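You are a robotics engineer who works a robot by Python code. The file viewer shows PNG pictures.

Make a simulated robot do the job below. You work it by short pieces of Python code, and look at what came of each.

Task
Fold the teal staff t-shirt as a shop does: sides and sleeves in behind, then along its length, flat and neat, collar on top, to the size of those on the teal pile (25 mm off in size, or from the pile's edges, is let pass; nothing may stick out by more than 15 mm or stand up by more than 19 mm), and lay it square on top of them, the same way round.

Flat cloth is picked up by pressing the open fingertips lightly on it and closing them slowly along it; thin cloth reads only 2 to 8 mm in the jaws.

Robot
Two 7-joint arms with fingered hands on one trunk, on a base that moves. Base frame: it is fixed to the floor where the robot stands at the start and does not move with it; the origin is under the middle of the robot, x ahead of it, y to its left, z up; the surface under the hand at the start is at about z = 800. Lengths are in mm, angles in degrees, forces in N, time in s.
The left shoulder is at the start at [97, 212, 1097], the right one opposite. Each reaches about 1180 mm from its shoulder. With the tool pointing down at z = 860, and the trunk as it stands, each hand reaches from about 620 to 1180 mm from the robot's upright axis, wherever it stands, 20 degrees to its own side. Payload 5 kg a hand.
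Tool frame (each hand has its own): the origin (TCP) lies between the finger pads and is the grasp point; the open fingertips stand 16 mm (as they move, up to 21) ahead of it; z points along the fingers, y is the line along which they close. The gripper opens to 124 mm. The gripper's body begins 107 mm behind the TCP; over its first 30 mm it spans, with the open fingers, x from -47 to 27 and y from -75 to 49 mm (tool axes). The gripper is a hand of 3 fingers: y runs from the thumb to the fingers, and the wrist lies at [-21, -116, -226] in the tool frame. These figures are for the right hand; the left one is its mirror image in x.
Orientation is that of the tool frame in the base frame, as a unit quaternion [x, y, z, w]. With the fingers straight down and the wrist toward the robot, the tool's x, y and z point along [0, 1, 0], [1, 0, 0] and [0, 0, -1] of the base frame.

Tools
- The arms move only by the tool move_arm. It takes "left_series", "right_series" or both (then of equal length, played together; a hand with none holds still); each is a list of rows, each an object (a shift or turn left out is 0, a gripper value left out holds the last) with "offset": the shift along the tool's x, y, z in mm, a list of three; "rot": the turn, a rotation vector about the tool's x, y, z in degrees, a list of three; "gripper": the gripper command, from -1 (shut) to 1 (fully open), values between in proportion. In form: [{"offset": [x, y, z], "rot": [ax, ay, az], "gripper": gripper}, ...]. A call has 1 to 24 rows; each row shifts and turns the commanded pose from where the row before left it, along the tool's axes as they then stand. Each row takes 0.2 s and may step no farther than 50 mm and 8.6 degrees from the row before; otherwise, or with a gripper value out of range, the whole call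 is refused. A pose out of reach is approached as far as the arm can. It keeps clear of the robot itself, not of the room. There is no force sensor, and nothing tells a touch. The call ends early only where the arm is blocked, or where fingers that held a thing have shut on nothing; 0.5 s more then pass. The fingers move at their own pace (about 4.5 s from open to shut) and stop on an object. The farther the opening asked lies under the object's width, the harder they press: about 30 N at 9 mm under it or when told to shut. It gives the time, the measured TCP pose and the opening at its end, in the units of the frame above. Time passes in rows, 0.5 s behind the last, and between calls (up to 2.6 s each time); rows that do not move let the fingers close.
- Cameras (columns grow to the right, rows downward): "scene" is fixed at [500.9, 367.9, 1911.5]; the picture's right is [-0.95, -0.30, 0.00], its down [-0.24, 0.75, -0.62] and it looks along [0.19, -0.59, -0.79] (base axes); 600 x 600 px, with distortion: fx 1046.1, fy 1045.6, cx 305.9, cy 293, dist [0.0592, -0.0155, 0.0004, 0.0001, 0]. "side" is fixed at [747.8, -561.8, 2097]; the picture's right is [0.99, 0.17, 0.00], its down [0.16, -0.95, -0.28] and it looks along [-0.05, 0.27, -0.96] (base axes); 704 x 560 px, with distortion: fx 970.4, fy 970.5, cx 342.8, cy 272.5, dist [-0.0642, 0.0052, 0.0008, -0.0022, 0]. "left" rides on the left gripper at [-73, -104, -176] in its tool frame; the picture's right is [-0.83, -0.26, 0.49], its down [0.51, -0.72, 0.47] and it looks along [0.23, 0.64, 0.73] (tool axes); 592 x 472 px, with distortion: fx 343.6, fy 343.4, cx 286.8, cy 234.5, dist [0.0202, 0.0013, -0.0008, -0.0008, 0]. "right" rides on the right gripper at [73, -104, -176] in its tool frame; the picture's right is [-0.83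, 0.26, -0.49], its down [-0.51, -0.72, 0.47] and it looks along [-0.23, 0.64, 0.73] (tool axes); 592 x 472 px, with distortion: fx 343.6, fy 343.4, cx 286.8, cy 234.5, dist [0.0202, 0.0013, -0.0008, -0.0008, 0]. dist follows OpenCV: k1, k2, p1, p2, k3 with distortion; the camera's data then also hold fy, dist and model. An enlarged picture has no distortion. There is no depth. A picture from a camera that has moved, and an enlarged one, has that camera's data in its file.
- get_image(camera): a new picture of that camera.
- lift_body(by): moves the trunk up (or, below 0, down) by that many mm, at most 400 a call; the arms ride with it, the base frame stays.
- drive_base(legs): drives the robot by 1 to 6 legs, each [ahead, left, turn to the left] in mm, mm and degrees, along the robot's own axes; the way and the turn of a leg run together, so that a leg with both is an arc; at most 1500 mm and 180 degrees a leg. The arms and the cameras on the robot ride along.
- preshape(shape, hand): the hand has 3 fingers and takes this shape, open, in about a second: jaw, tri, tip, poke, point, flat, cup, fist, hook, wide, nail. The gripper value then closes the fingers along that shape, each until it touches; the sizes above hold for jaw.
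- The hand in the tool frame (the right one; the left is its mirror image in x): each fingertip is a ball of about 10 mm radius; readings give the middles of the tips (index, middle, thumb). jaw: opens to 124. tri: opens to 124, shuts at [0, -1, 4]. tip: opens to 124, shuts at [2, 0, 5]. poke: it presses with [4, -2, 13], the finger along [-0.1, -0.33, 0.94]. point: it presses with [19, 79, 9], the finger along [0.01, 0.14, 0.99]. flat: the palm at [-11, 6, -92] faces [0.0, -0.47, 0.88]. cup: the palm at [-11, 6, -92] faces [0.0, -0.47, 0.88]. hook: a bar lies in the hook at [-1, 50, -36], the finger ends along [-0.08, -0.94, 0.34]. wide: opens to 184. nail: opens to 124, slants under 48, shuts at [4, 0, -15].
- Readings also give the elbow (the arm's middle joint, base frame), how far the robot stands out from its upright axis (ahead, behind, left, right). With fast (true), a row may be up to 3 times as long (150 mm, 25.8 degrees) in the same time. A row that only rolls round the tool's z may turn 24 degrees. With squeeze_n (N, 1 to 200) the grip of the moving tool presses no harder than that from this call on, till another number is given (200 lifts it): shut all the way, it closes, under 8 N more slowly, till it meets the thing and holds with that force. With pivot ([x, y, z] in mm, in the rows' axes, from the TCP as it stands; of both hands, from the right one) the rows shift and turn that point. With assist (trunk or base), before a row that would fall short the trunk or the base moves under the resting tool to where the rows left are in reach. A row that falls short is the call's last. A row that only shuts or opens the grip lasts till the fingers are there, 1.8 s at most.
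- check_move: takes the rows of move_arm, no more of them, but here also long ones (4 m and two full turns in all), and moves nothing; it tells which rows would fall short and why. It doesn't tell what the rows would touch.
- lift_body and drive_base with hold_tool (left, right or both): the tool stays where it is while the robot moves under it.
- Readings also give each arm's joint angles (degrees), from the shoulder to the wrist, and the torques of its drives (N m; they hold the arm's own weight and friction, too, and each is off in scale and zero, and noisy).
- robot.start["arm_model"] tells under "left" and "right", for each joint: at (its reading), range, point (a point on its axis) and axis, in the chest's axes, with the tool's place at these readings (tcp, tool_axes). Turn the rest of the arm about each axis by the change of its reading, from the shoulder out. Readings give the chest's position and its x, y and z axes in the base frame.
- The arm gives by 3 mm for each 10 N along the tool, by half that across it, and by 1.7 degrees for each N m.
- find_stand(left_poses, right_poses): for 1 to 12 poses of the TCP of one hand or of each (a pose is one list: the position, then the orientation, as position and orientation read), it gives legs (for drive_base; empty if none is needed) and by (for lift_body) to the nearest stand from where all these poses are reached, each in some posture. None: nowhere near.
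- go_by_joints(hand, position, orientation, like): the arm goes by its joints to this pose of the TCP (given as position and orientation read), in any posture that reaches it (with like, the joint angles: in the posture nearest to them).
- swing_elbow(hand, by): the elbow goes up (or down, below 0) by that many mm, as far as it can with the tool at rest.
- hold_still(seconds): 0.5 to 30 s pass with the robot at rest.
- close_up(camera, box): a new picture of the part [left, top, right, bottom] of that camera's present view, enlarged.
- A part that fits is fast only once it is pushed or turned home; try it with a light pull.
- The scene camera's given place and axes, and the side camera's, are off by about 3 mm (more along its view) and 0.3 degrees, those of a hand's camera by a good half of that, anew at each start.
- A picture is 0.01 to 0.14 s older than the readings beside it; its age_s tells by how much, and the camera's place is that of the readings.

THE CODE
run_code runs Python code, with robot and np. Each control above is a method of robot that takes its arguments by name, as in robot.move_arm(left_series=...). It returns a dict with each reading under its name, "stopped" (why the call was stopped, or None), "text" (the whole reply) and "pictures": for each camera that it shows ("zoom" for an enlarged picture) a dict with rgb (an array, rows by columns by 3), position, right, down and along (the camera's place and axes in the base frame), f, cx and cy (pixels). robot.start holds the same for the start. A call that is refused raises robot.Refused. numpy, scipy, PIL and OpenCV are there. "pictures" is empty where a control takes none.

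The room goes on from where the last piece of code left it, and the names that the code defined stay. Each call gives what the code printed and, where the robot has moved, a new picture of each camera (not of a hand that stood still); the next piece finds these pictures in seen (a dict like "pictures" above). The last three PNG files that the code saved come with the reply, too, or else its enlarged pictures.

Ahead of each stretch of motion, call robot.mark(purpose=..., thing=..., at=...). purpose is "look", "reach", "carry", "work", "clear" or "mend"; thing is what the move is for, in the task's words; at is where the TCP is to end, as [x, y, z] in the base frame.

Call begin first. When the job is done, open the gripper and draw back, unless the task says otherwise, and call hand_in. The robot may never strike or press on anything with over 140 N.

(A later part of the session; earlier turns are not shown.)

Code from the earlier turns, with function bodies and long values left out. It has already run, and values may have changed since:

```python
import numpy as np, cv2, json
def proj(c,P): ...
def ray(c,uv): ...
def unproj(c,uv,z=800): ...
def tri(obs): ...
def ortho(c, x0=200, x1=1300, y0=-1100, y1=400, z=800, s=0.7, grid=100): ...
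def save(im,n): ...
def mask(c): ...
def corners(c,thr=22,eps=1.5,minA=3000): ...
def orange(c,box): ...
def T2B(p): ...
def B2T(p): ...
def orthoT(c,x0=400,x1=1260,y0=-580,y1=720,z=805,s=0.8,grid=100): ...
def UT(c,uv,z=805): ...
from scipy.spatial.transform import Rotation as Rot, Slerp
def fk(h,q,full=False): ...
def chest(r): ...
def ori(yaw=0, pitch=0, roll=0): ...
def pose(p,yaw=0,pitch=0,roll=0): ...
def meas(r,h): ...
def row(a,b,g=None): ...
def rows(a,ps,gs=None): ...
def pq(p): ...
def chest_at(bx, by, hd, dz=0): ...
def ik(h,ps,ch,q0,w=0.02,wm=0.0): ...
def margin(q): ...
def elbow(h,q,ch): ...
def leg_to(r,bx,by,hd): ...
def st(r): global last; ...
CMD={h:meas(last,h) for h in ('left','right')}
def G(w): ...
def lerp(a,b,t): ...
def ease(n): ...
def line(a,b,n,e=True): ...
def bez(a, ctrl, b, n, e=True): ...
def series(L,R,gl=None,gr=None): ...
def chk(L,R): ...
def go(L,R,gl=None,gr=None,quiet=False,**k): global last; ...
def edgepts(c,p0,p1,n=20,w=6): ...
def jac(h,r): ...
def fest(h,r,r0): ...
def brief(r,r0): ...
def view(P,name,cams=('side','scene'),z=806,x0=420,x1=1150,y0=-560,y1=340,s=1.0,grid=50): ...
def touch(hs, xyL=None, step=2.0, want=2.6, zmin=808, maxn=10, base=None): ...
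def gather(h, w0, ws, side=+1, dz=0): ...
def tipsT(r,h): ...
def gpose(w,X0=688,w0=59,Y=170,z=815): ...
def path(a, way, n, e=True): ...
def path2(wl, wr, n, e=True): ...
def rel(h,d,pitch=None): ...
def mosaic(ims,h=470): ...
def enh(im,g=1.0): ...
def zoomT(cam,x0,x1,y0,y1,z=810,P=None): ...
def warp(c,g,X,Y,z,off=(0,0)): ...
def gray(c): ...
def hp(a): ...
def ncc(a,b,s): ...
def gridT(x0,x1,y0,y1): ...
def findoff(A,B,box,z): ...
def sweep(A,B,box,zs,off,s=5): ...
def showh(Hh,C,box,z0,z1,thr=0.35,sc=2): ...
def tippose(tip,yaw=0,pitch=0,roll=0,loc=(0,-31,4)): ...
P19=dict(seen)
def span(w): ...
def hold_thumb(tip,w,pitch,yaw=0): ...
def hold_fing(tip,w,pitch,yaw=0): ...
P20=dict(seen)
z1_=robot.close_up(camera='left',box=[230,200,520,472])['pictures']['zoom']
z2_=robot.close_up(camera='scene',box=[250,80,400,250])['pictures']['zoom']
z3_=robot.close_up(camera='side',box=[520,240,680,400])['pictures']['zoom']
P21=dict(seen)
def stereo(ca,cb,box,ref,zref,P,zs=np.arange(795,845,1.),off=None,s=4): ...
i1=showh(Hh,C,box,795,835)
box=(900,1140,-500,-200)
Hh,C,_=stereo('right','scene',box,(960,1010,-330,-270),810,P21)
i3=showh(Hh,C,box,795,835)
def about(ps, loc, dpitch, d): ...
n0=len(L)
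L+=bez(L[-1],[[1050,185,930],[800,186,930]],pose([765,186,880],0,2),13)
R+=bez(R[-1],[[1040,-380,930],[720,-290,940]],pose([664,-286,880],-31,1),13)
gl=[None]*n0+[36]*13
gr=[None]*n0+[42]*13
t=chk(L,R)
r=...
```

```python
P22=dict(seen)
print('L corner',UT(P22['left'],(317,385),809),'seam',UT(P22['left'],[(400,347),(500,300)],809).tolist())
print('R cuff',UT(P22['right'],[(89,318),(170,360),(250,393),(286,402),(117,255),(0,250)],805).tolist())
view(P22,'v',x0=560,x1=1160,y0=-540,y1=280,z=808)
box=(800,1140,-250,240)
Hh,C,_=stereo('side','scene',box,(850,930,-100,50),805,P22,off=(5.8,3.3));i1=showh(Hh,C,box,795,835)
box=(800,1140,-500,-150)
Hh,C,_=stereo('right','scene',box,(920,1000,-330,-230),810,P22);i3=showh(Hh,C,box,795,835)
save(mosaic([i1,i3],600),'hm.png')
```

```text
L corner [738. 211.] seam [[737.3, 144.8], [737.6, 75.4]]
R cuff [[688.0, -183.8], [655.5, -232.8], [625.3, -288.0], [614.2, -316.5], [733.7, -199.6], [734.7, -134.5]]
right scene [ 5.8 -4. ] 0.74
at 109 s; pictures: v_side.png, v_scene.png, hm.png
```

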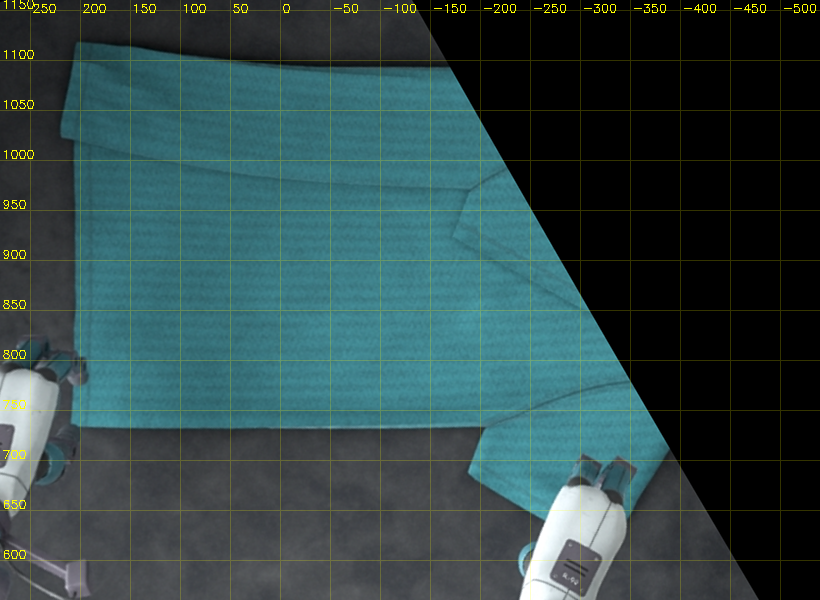

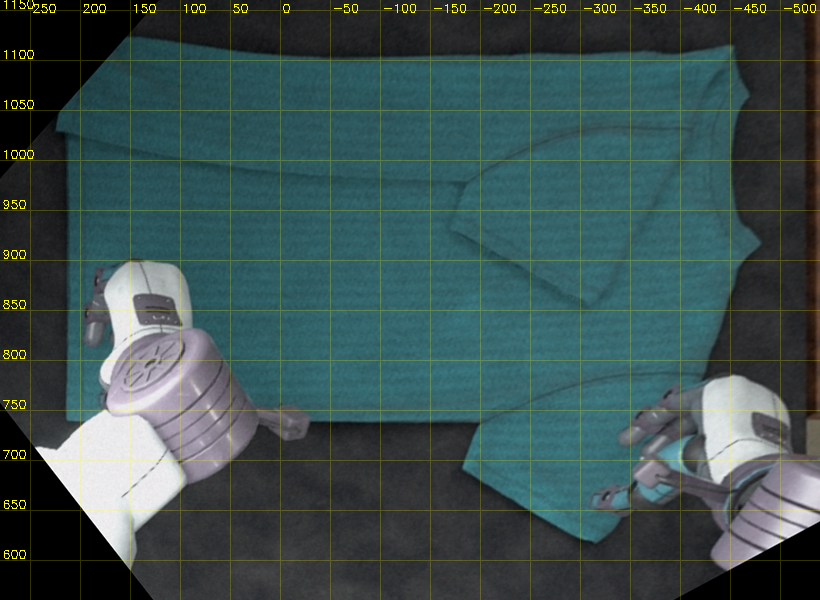

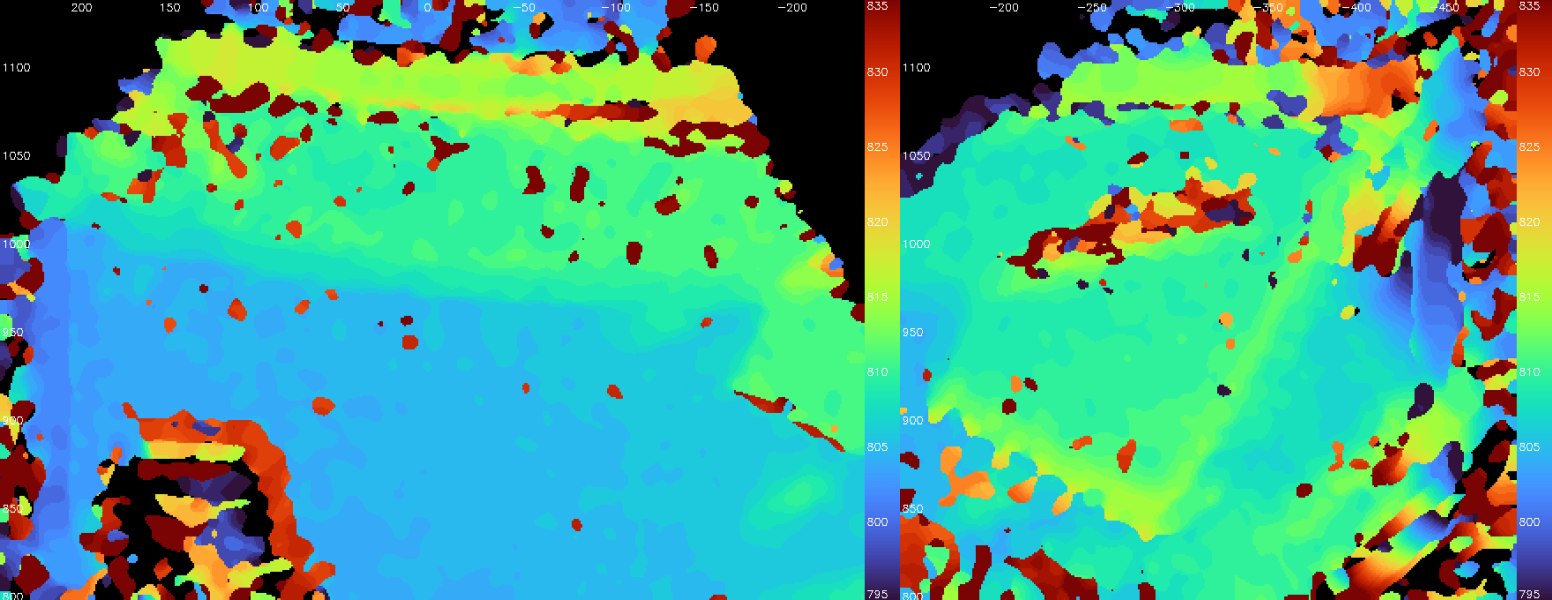

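```python
WL,WR=33,41; yawR=-29
robot.mark(purpose='reach',thing='teal staff t-shirt, near hem corner and cuff',at=hold_thumb([644,-267,812],WR,1.5,yawR)[0].tolist())
L=line(CMD['left'],hold_thumb([744,185,820],WL,1.8),5);R=line(CMD['right'],hold_thumb([643,-268,816],WR,1.8,yawR),5)
r=go(L,R,WL,WR);print(tipsT(r,'left').tolist(),tipsT(r,'right').tolist())
r=touch(('left','right'),step=3,want=3.2);print(tipsT(r,'left').tolist(),tipsT(r,'right').tolist())
```

```text
t 110.5 stopped None base [1.0, -129.0] 0.0 chest z 1109.4
  left [770.8, 187.3, 824.1] ypr [0.2, -1.9, 0.2] w 32.9 q [95.0, 64.0, -59.0, 113.0, 51.0, -71.0, 48.0]
     tips [[-8.8, 26.2, 5.0], [15.9, 26.5, 5.5], [-0.2, -26.8, 2.9]] tq [27.0, 14.06, 20.56, 0.77, -0.46, 1.43, -0.52]
  right [670.4, -281.9, 821.8] ypr [-28.9, -1.5, -0.3] w 40.9 q [117.0, 47.0, -88.0, 128.0, 46.0, -102.0, 105.0]
     tips [[9.4, 29.9, 5.4], [-16.5, 30.4, 4.7], [-0.2, -30.8, 4.3]] tq [39.89, 1.86, 9.78, 4.2, -1.92, -0.04, 0.39]
  lag {'left': [-0.0, 2.3, -0.7], 'right': [0.4, 1.1, 0.8]}
[[797.2, 178.6, 820.0], [797.5, 203.3, 819.6], [744.2, 187.0, 820.3]] [[701.2, -288.2, 817.1], [689.1, -311.1, 818.0], [643.4, -267.2, 816.7]]
{'left': (np.float64(821.8), np.float64(821.6), np.float64(3.1)), 'right': (np.float64(818.0), np.float64(818.7), np.float64(-0.2))}
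{'left': (np.float64(818.8), np.float64(820.2), np.float64(4.6)), 'right': (np.float64(815.0), np.float64(817.7), np.float64(3.9))}
{'left': (np.float64(817.4), np.float64(820.6), np.float64(5.0)), 'right': (np.float64(813.4), np.float64(817.4), np.float64(6.2))}
[[797.3, 178.9, 816.4], [797.5, 203.6, 816.0], [744.3, 188.4, 816.2]] [[701.1, -288.7, 812.6], [688.9, -311.6, 813.4], [643.6, -267.6, 813.9]]
at 112 s; pictures: scene, right, left, side
```

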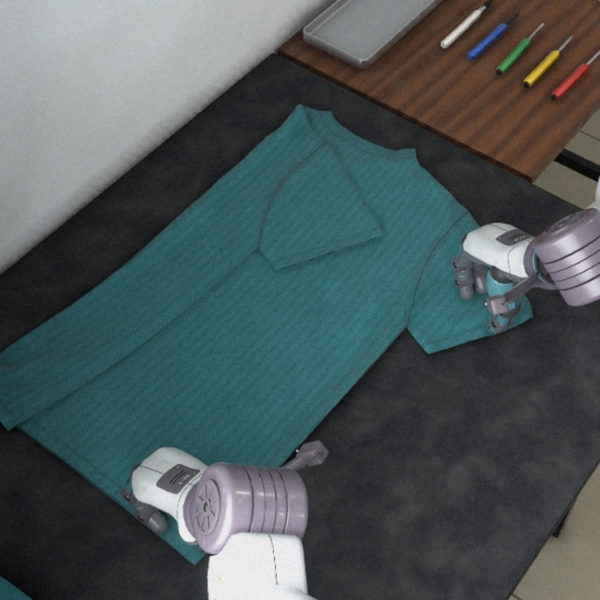

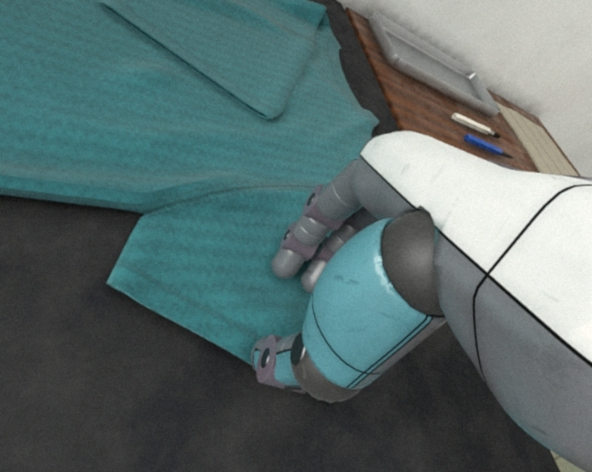

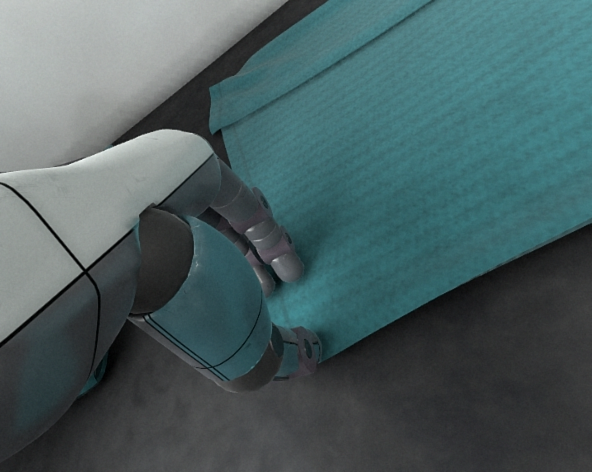

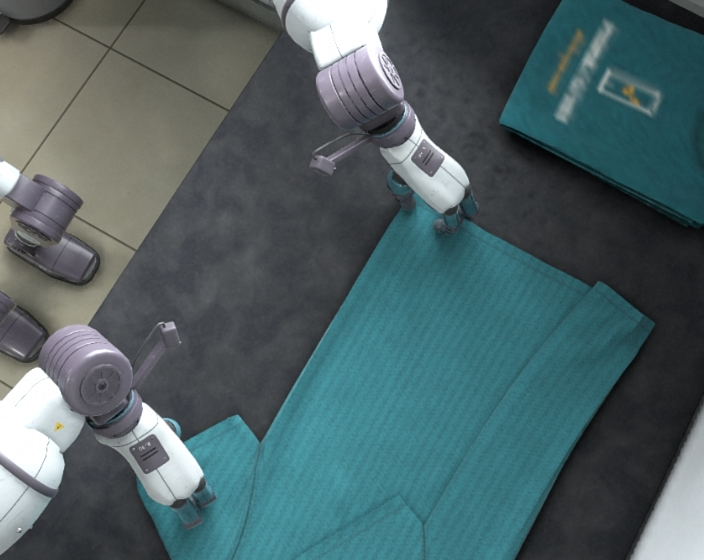

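```python
P23=dict(seen)
def pinch_path(h,w0,n,side=+1,p0=1.0,p1=3.5,dz=-0.5):
    # close from w0 in n rows; the anchor side stays; extra pitch p0..p1 keeps the thumb on the cloth
    ws=[w0]+list(np.linspace(w0,0,n+1)[1:])+[0,0]
    base=gather(h,w0,[max(w,4) for w in ws],side,dz)
    ps=[(p,R@Rot.from_euler('x',-(p0+(p1-p0)*(1-w/w0)),degrees=True).as_matrix()) for (p,R),w in zip(base,ws)]
    return ps,ws
robot.mark(purpose='work',thing='teal staff t-shirt, pinch the near hem corner and cuff',at=T2B([688,-292,815]).tolist())
L,gl=pinch_path('left',WL,9,+1,0.9,3.5);R,gr=pinch_path('right',WR,9,+1,1.8,3.8)
r=go(L,R,gl,gr);print(tipsT(r,'left').tolist(),tipsT(r,'right').tolist())
z1_=robot.close_up(camera='left',box=[220,220,420,400])['pictures']['zoom']
z2_=robot.close_up(camera='right',box=[150,220,350,400])['pictures']['zoom']
z3_=robot.close_up(camera='scene',box=[110,460,230,570])['pictures']['zoom']
save(mosaic([enh(z['rgb']) for z in (z1_,z2_,z3_)]),'z.png')
```

```text
t 115.3 stopped None base [1.0, -129.0] 0.0 chest z 1109.1
  left [784.8, 188.1, 818.7] ypr [0.1, -5.4, 0.1] w 5.8 q [93.0, 63.0, -58.0, 113.0, 47.0, -68.0, 49.0]
     tips [[-8.9, 12.6, 4.9], [16.1, 6.0, 0.7], [-2.9, -6.1, 1.5]] tq [23.63, 13.01, 18.19, 0.25, -0.01, 1.29, -0.36]
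  right [686.1, -291.2, 815.6] ypr [-29.1, -5.2, 0.3] w 3.9 q [116.0, 48.0, -89.0, 127.0, 41.0, -102.0, 105.0]
     tips [[6.3, 12.4, 4.7], [-15.9, 7.5, 2.1], [-1.0, -7.0, 1.3]] tq [36.86, 1.89, 9.84, 2.71, -1.52, -0.45, 0.33]
  lag {'left': [-0.5, 3.1, 1.8], 'right': [-0.0, 0.7, 2.7]}
[[797.8, 179.2, 815.0], [790.9, 204.2, 818.6], [778.9, 185.2, 816.6]] [[700.4, -291.9, 812.1], [685.1, -308.8, 814.1], [679.7, -288.7, 813.7]]
at 116 s; pictures: scene, right, left, side, z.png
```

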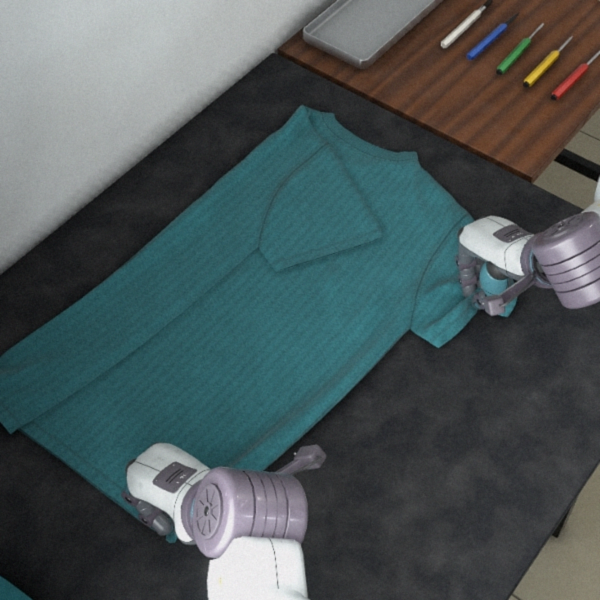

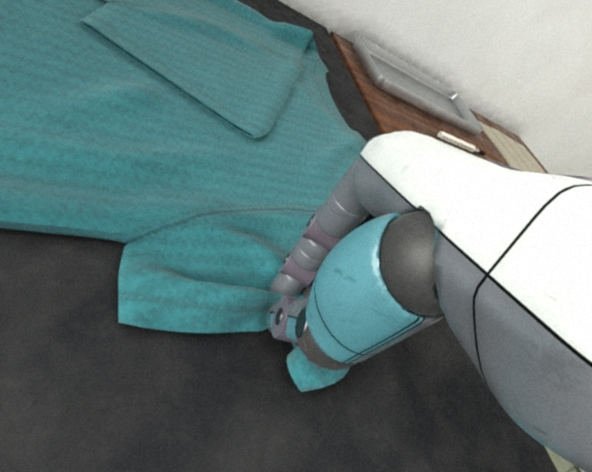

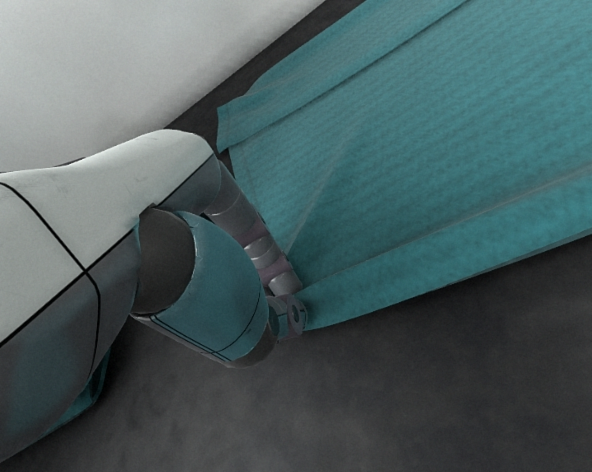

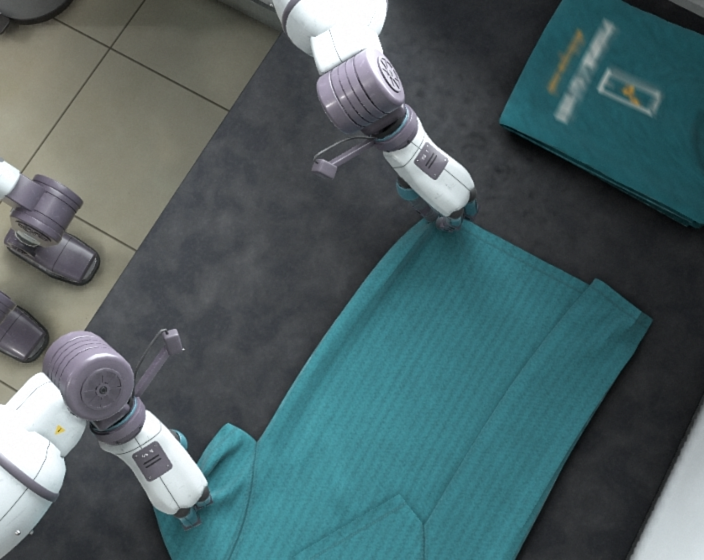

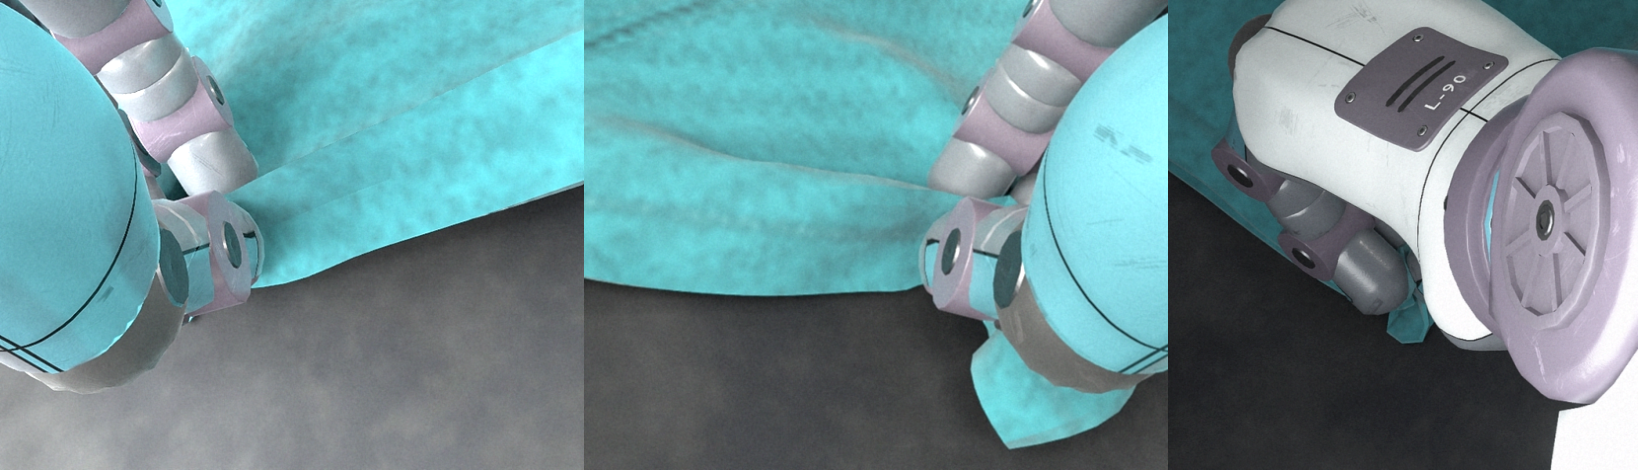

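```python
P24=dict(seen)
def arc(h,end,peak,n,pw=0.8):
    a=CMD[h]; out=[]
    for t in ease(n):
        th=np.pi*t; u=(1-np.cos(th))/2*0.6+0.4*t
        p=a[0]+(end[0]-a[0])*u+np.array([0,0,peak*np.sin(th)**pw if t<1 else 0])
        out.append((p,lerp(a,end,u)[1]))
    return out
L=arc('left',pose([886,186,836],0,-8),40,18);R=arc('right',pose([955,-293,842],27,-8),118,18)
t=chk(L,R)
if 'every row' in t:
    robot.mark(purpose='work',thing='teal staff t-shirt, fold the second side and sleeve onto the back',at=R[-1][0].tolist())
    r=go(L,R)
```

```text
every row is in reach
left fingertips at the last pose, as now bent (base frame): [[907.0, -136.0, 829.0], [906.0, -116.0, 834.0], [890.0, -127.0, 836.0]]
right fingertips at the last pose, as now bent (base frame): [[806.0, -599.0, 835.0], [804.0, -620.0, 837.0], [789.0, -607.0, 840.0]]
t 120.1 stopped None base [1.0, -129.0] 0.0 chest z 1108.4
  left [885.2, 187.6, 836.0] ypr [0.1, 7.9, -0.1] w 3.0 q [104.0, 49.0, -60.0, 87.0, 59.0, -78.0, 34.0]
     tips [[-2.3, 13.4, 5.3], [15.6, 6.1, 1.8], [-0.7, -6.0, 0.2]] tq [38.65, 9.06, 20.31, 2.12, -0.32, 1.75, -0.4]
  right [956.3, -292.6, 842.2] ypr [27.0, 8.4, 0.1] w 1.2 q [119.0, 34.0, -80.0, 70.0, 78.0, -66.0, 10.0]
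     tips [[4.1, 12.2, 5.1], [-15.3, 7.0, 3.1], [0.0, -7.9, 1.8]] tq [56.49, 1.79, 10.93, 3.29, -0.32, 0.8, 0.38]
  lag {'left': [-0.8, 1.6, 0.0], 'right': [1.3, 0.4, 0.2]}
at 120 s; pictures: scene, right, left, side
```

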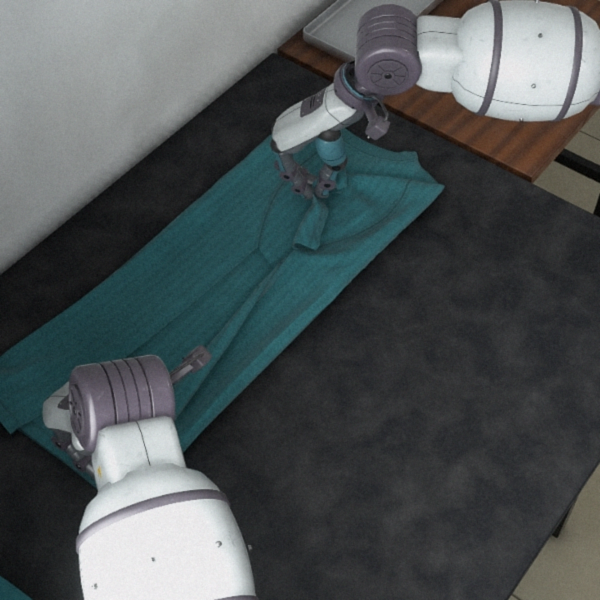

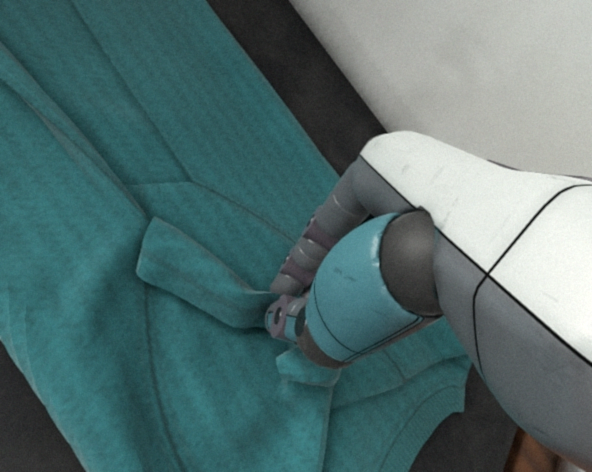

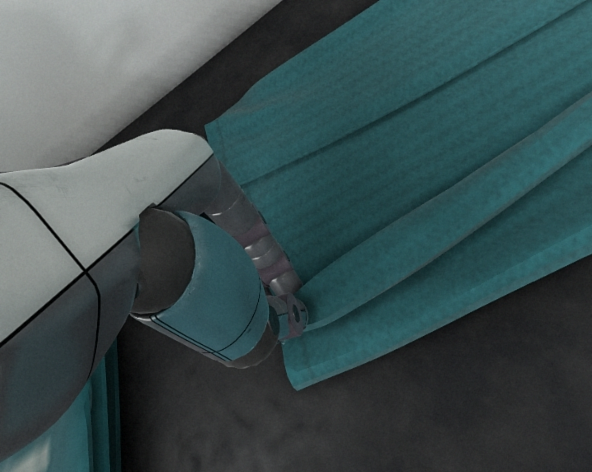

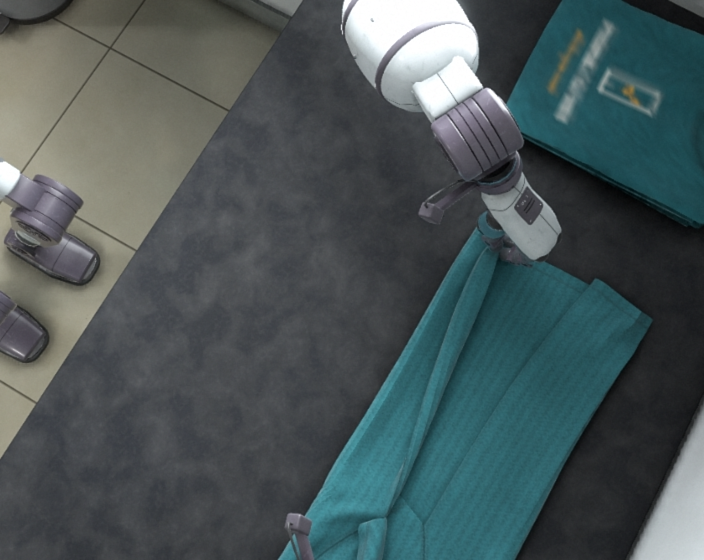

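```python
P25=dict(seen)
def two(P,name,x0=760,x1=1160,y0=-520,y1=280,z=812,s=1.5,cams=('side','scene')):
    save(np.vstack([orthoT(dict(P[c],rgb=enh(P[c]['rgb'],0.7)),x0,x1,y0,y1,z,s,50) for c in cams]),name)
two(P25,'v.png')
z2_=robot.close_up(camera='right',box=[100,180,440,472])['pictures']['zoom']
z3_=robot.close_up(camera='scene',box=[250,120,460,290])['pictures']['zoom']
save(mosaic([enh(z['rgb']) for z in (z2_,z3_)],600),'z.png')
```

```text
at 120 s; pictures: v.png, z.png
```

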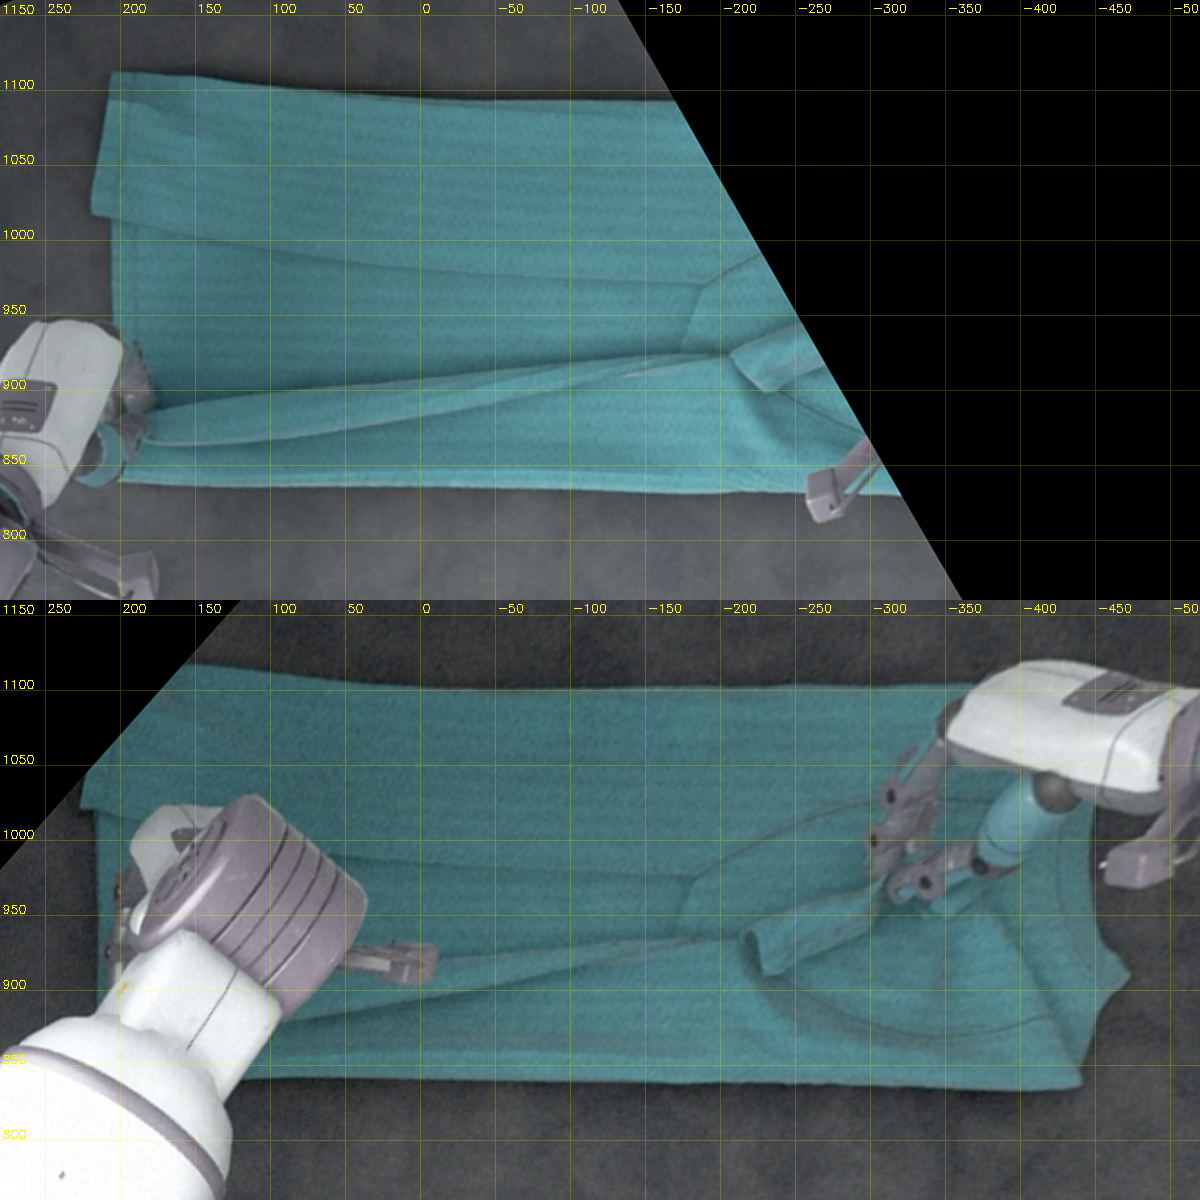

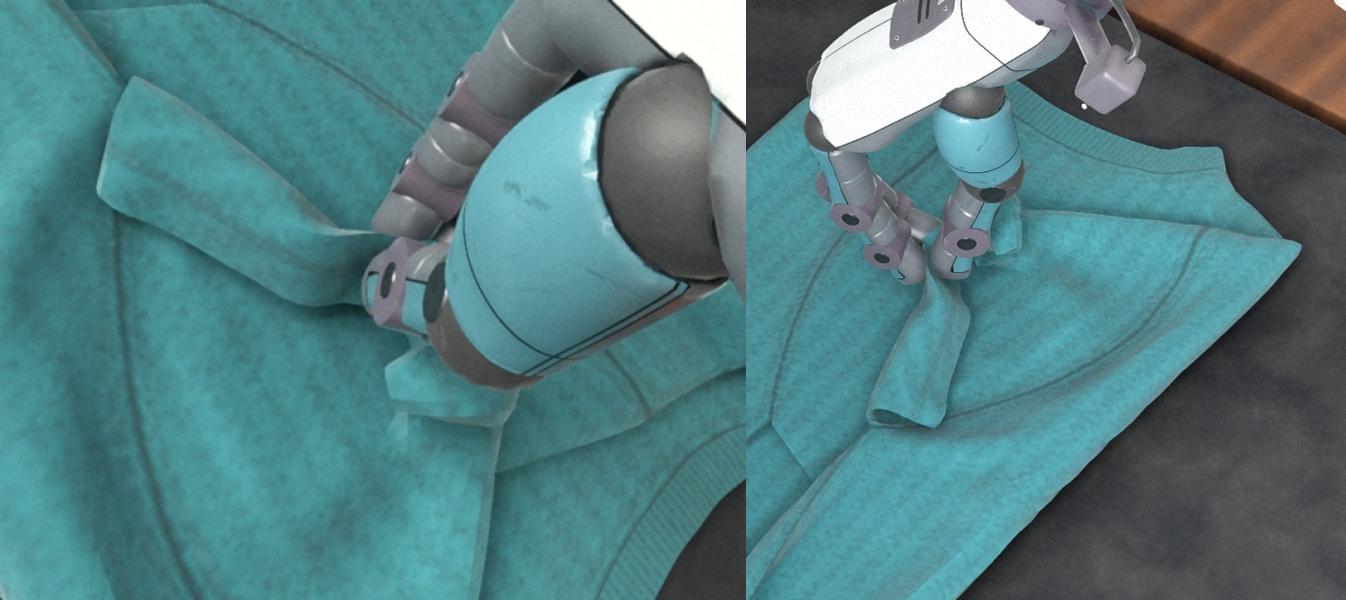

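```python
def fwd(ps,d,dz=0):
    y=ps[1][:,1].copy(); y[2]=0; y/=np.linalg.norm(y); return (ps[0]+y*d+np.array([0,0,dz]),ps[1])
a=pose([889,186,834],0,-6);b=pose([965,-291,838],27,-6)
L=line(CMD['left'],a,3);R=line(CMD['right'],b,3)
for P,s in ((L,a),(R,b)):
    P+=[s]+line(s,fwd(s,13,0),5,False)+line(fwd(s,13,0),fwd(s,72,-2),6,False)+line(fwd(s,72,-2),fwd(s,85,70),4)
g=[None]*3+[10,14,18,22,26,30]+[30]*6+[34,38,42,46]
t=chk(L,R)
if 'every row' in t:
    robot.mark(purpose='clear',thing='teal staff t-shirt, second side fold',at=R[-1][0].tolist())
    r=go(L,R,g,g)
```

```text
every row is in reach
left fingertips at the last pose, as now bent (base frame): [[989.0, -167.0, 897.0], [989.0, -147.0, 901.0], [973.0, -157.0, 903.0]]
right fingertips at the last pose, as now bent (base frame): [[902.0, -591.0, 901.0], [899.0, -610.0, 903.0], [883.0, -597.0, 906.0]]
t 124.9 stopped None base [1.0, -129.0] 0.0 chest z 1108.4
  left [973.9, 188.2, 904.3] ypr [0.1, 6.1, 0.1] w 44.9 q [112.0, 39.0, -60.0, 70.0, 59.0, -78.0, 25.0]
     tips [[-8.3, 31.9, 4.6], [16.3, 32.4, 4.7], [0.3, -34.6, 3.0]] tq [43.46, 4.51, 18.97, 1.95, 0.03, 1.63, -0.33]
  right [1041.6, -252.4, 907.7] ypr [27.1, 6.5, 0.6] w 43.9 q [124.0, 19.0, -78.0, 45.0, 82.0, -67.0, -2.0]
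     tips [[8.7, 31.9, 4.7], [-16.8, 32.1, 5.4], [0.4, -34.0, 4.1]] tq [61.08, 0.54, 7.47, 4.93, 0.12, 0.88, 0.43]
  lag {'left': [-0.1, 2.2, 0.3], 'right': [0.9, 0.1, -0.3]}
at 125 s; pictures: scene, right, left, side
```

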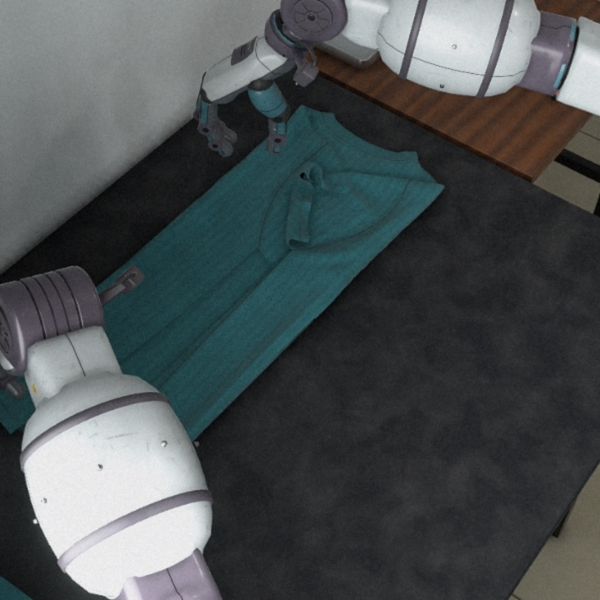

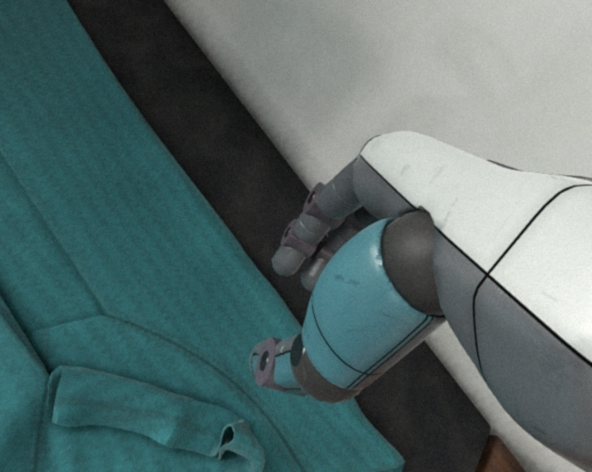

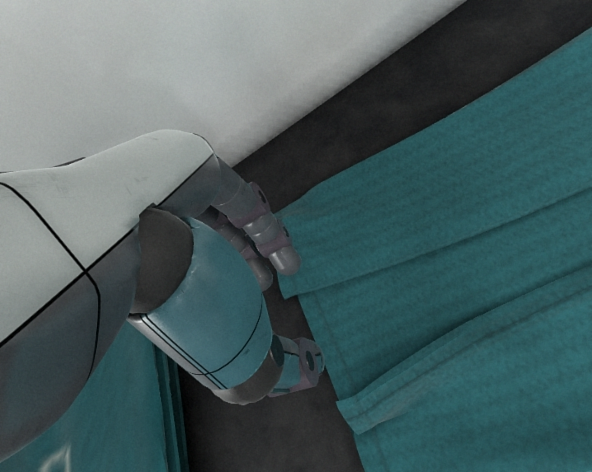

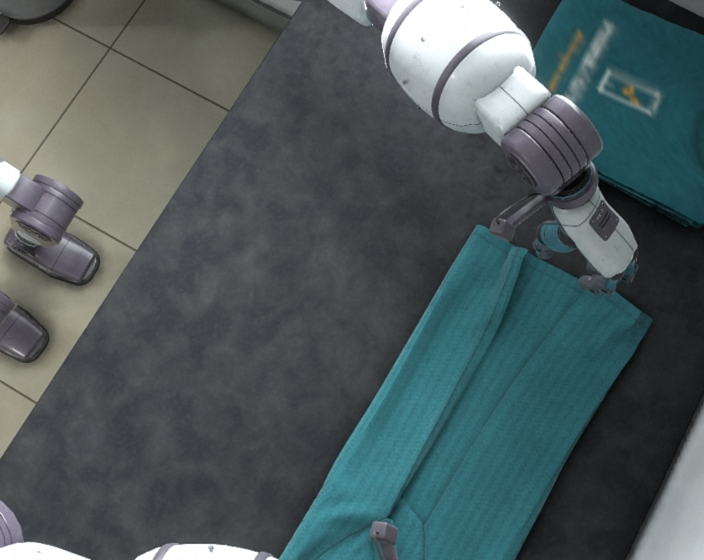

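```python
P26=dict(seen)
z1_=robot.close_up(camera='left',box=[310,280,560,472])['pictures']['zoom']
z2_=robot.close_up(camera='right',box=[20,300,290,472])['pictures']['zoom']
z3_=robot.close_up(camera='scene',box=[255,140,385,270])['pictures']['zoom']
save(mosaic([enh(z['rgb']) for z in (z1_,z2_,z3_)],480),'z.png')
two(P26,'v.png')
box=(810,1130,-230,240)
Hh,C,_=stereo('side','scene',box,None,805,P26,off=(5.8,3.3),zs=np.arange(798,850,1.));i1=showh(Hh,C,box,800,845)
box=(900,1130,-420,-120)
Hh,C,_=stereo('right','scene',box,(1030,1070,-250,-160),810,P26,zs=np.arange(798,855,1.),s=3);i3=showh(Hh,C,box,800,845)
save(mosaic([i1,i3],560),'hm.png')
```

```text
right scene [ 6.4 -6.1] 0.78
at 125 s; pictures: z.png, v.png, hm.png
```

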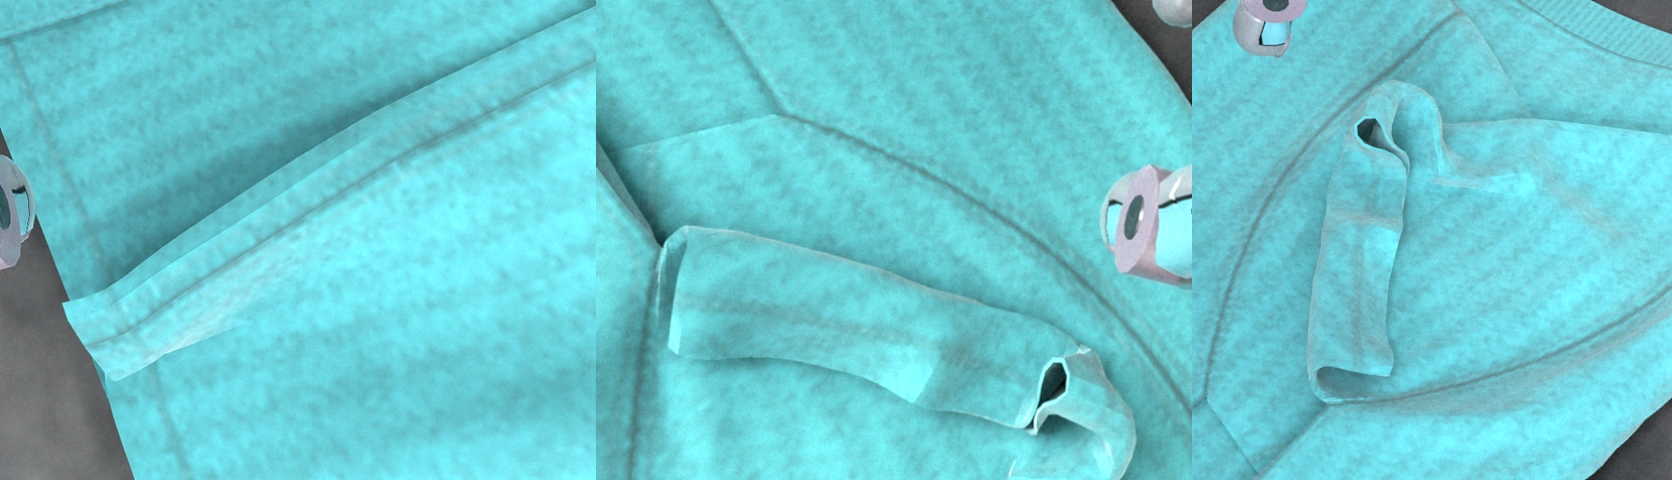

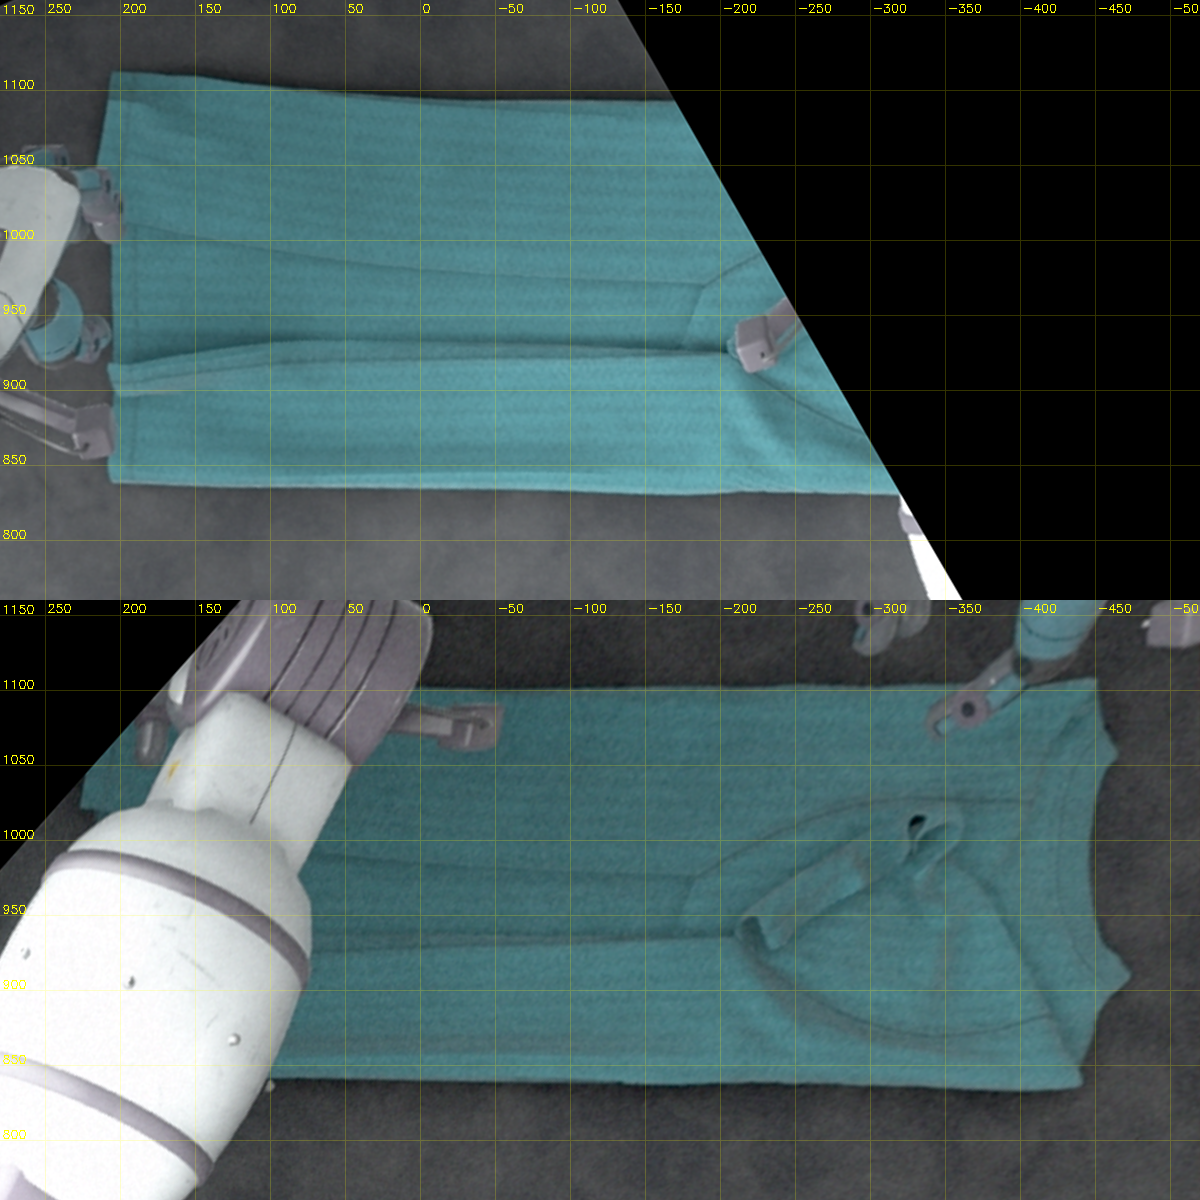

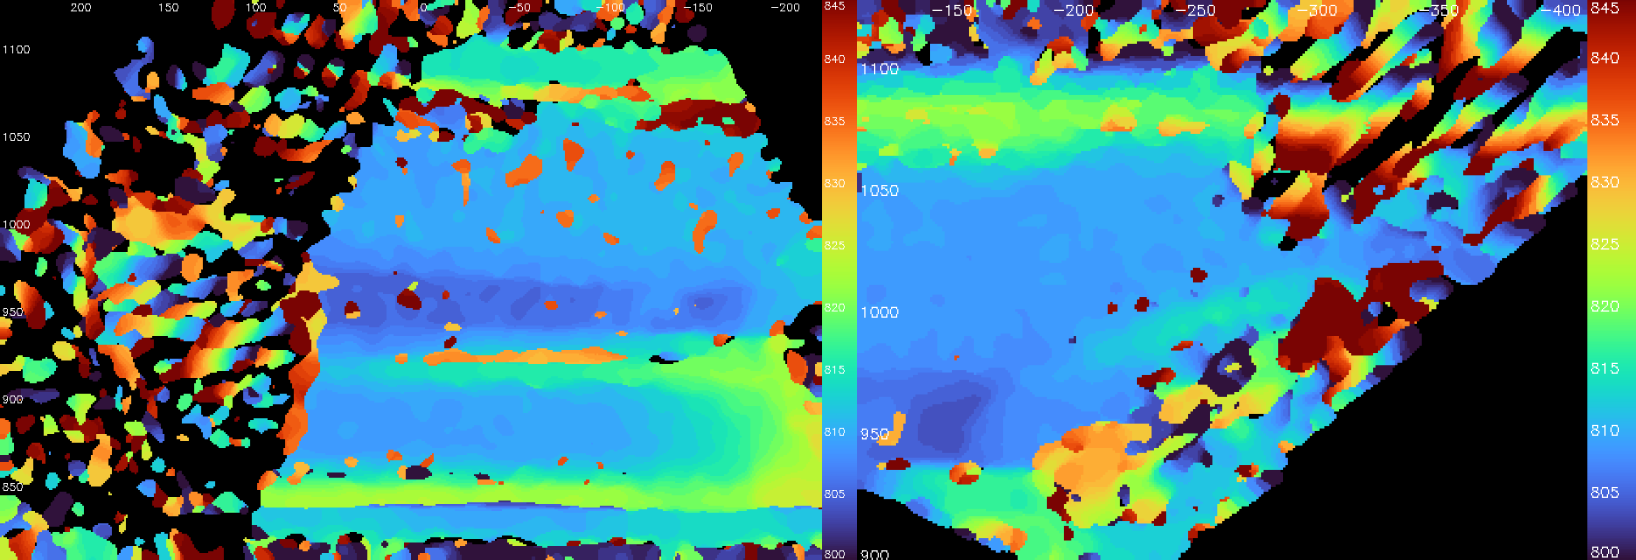

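```python
def ticks(z,step=50):
    im=enh(z['rgb'],1.3).copy()
    for u in range(0,im.shape[1],step):
        cv2.line(im,(u,0),(u,6),(255,0,0),1); cv2.putText(im,str(u),(u+2,14),0,.35,(255,0,0),1)
    for v in range(step,im.shape[0],step):
        cv2.line(im,(0,v),(6,v),(255,0,0),1); cv2.putText(im,str(v),(8,v+4),0,.35,(255,0,0),1)
    for u in range(step,im.shape[1],step):
        for v in range(step,im.shape[0],step): cv2.circle(im,(u,v),1,(255,0,0),-1)
    return im
zr=robot.close_up(camera='right',box=[30,300,290,472])['pictures']['zoom']
zs_=robot.close_up(camera='scene',box=[265,152,365,257])['pictures']['zoom']
save(ticks(zr),'a.png');save(ticks(zs_),'b.png')
```

```text
at 125 s; pictures: a.png, b.png
```

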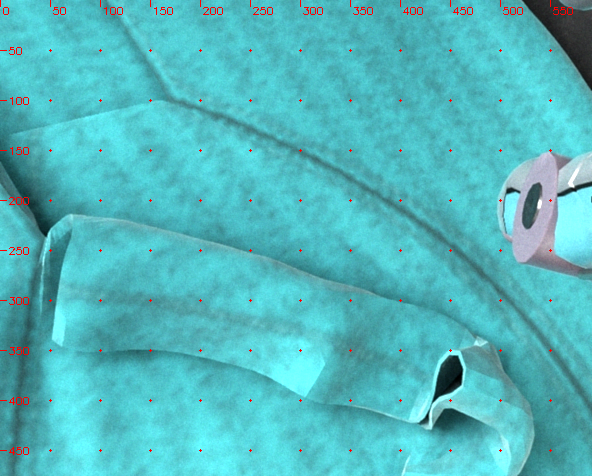

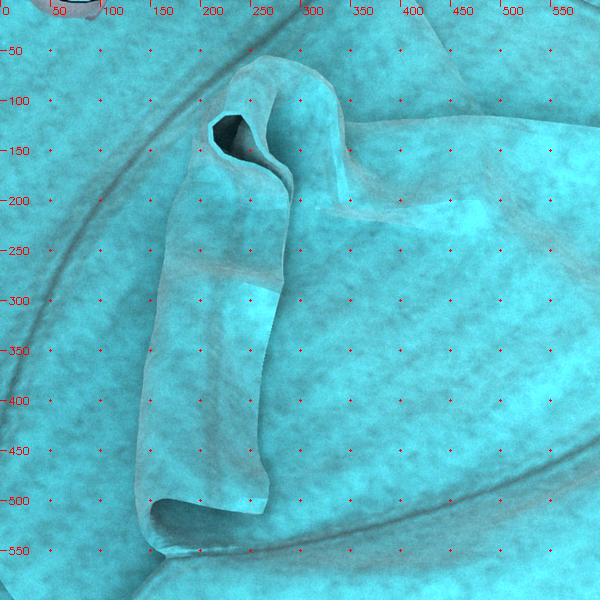

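```python
def shifted(c,off): return dict(c,position=c['position']-T2B([off[0],off[1],0]))
zs2=shifted(zs_,(6.4,-6.1))
for n,a,b in (('lower corner',(55,342),(263,512)),('roll top',(72,216),(152,502)),('armpit',(45,238),(165,556)),('mid edge',(308,402),(280,288)),('tip',(455,352),(228,116)),('opening base',(420,420),(290,195)),('seam top',(525,410),(275,58)),('edge2',(150,350),(260,420))):
    p,e=tri([(zr,a),(zs2,b)]);print(n,np.round(B2T(p),1),e)
box=(900,1040,-370,-170)
Hh,C=sweep(zr,zs_,box,np.arange(805,860,1.),(6.4,-6.1),2.5);save(showh(Hh,C,box,805,850,0.5,4),'hm.png')
```

```text
lower corner [ 915.3 -223.5  819.9] [array([-0.3,  0.5]), array([-0.4,  0.5])]
roll top [ 932.4 -200.1  832.9] [array([-3. ,  5.8]), array([-6., -0.])]
armpit [ 925.8 -198.8  818.9] [array([-0.3,  0.3]), array([-0.2,  0.4])]
mid edge [ 953.7 -279.7  826. ] [array([-0.2,  0.4]), array([-0.3,  0.5])]
tip [ 984.3 -293.5  856.1] [array([-2.6, 12. ]), array([-11.8,   0.4])]
opening base [ 973.9 -308.2  822.5] [array([-0.7,  4.7]), array([-4.6,  1. ])]
seam top [ 992.2 -322.2  848.3] [array([-1.3, 13.2]), array([-12.7,   1.6])]
edge2 [ 930.5 -240.8  827.3] [array([-1.2,  3.1]), array([-2.9,  0.6])]
at 125 s; pictures: hm.png
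```

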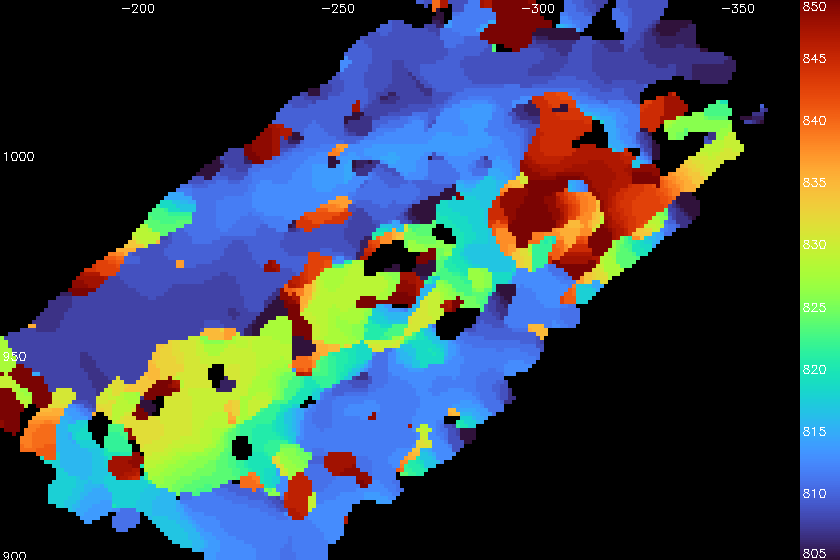

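```python
robot.mark(purpose='mend',thing='teal staff t-shirt, unroll the sleeve tip',at=T2B([986,-305,843]).tolist())
R=bez(CMD['right'],[[990,-303,905]],pose([987,-305,843],25,-4),7)
r=go(None,R,None,44,quiet=True)
z2_=robot.close_up(camera='right',box=[170,220,370,420])['pictures']['zoom']
z3_=robot.close_up(camera='scene',box=[265,130,365,230])['pictures']['zoom']
save(mosaic([enh(z['rgb']) for z in (z2_,z3_)],520),'z.png')
```

```text
at 127 s; pictures: scene, right, side, z.png
```

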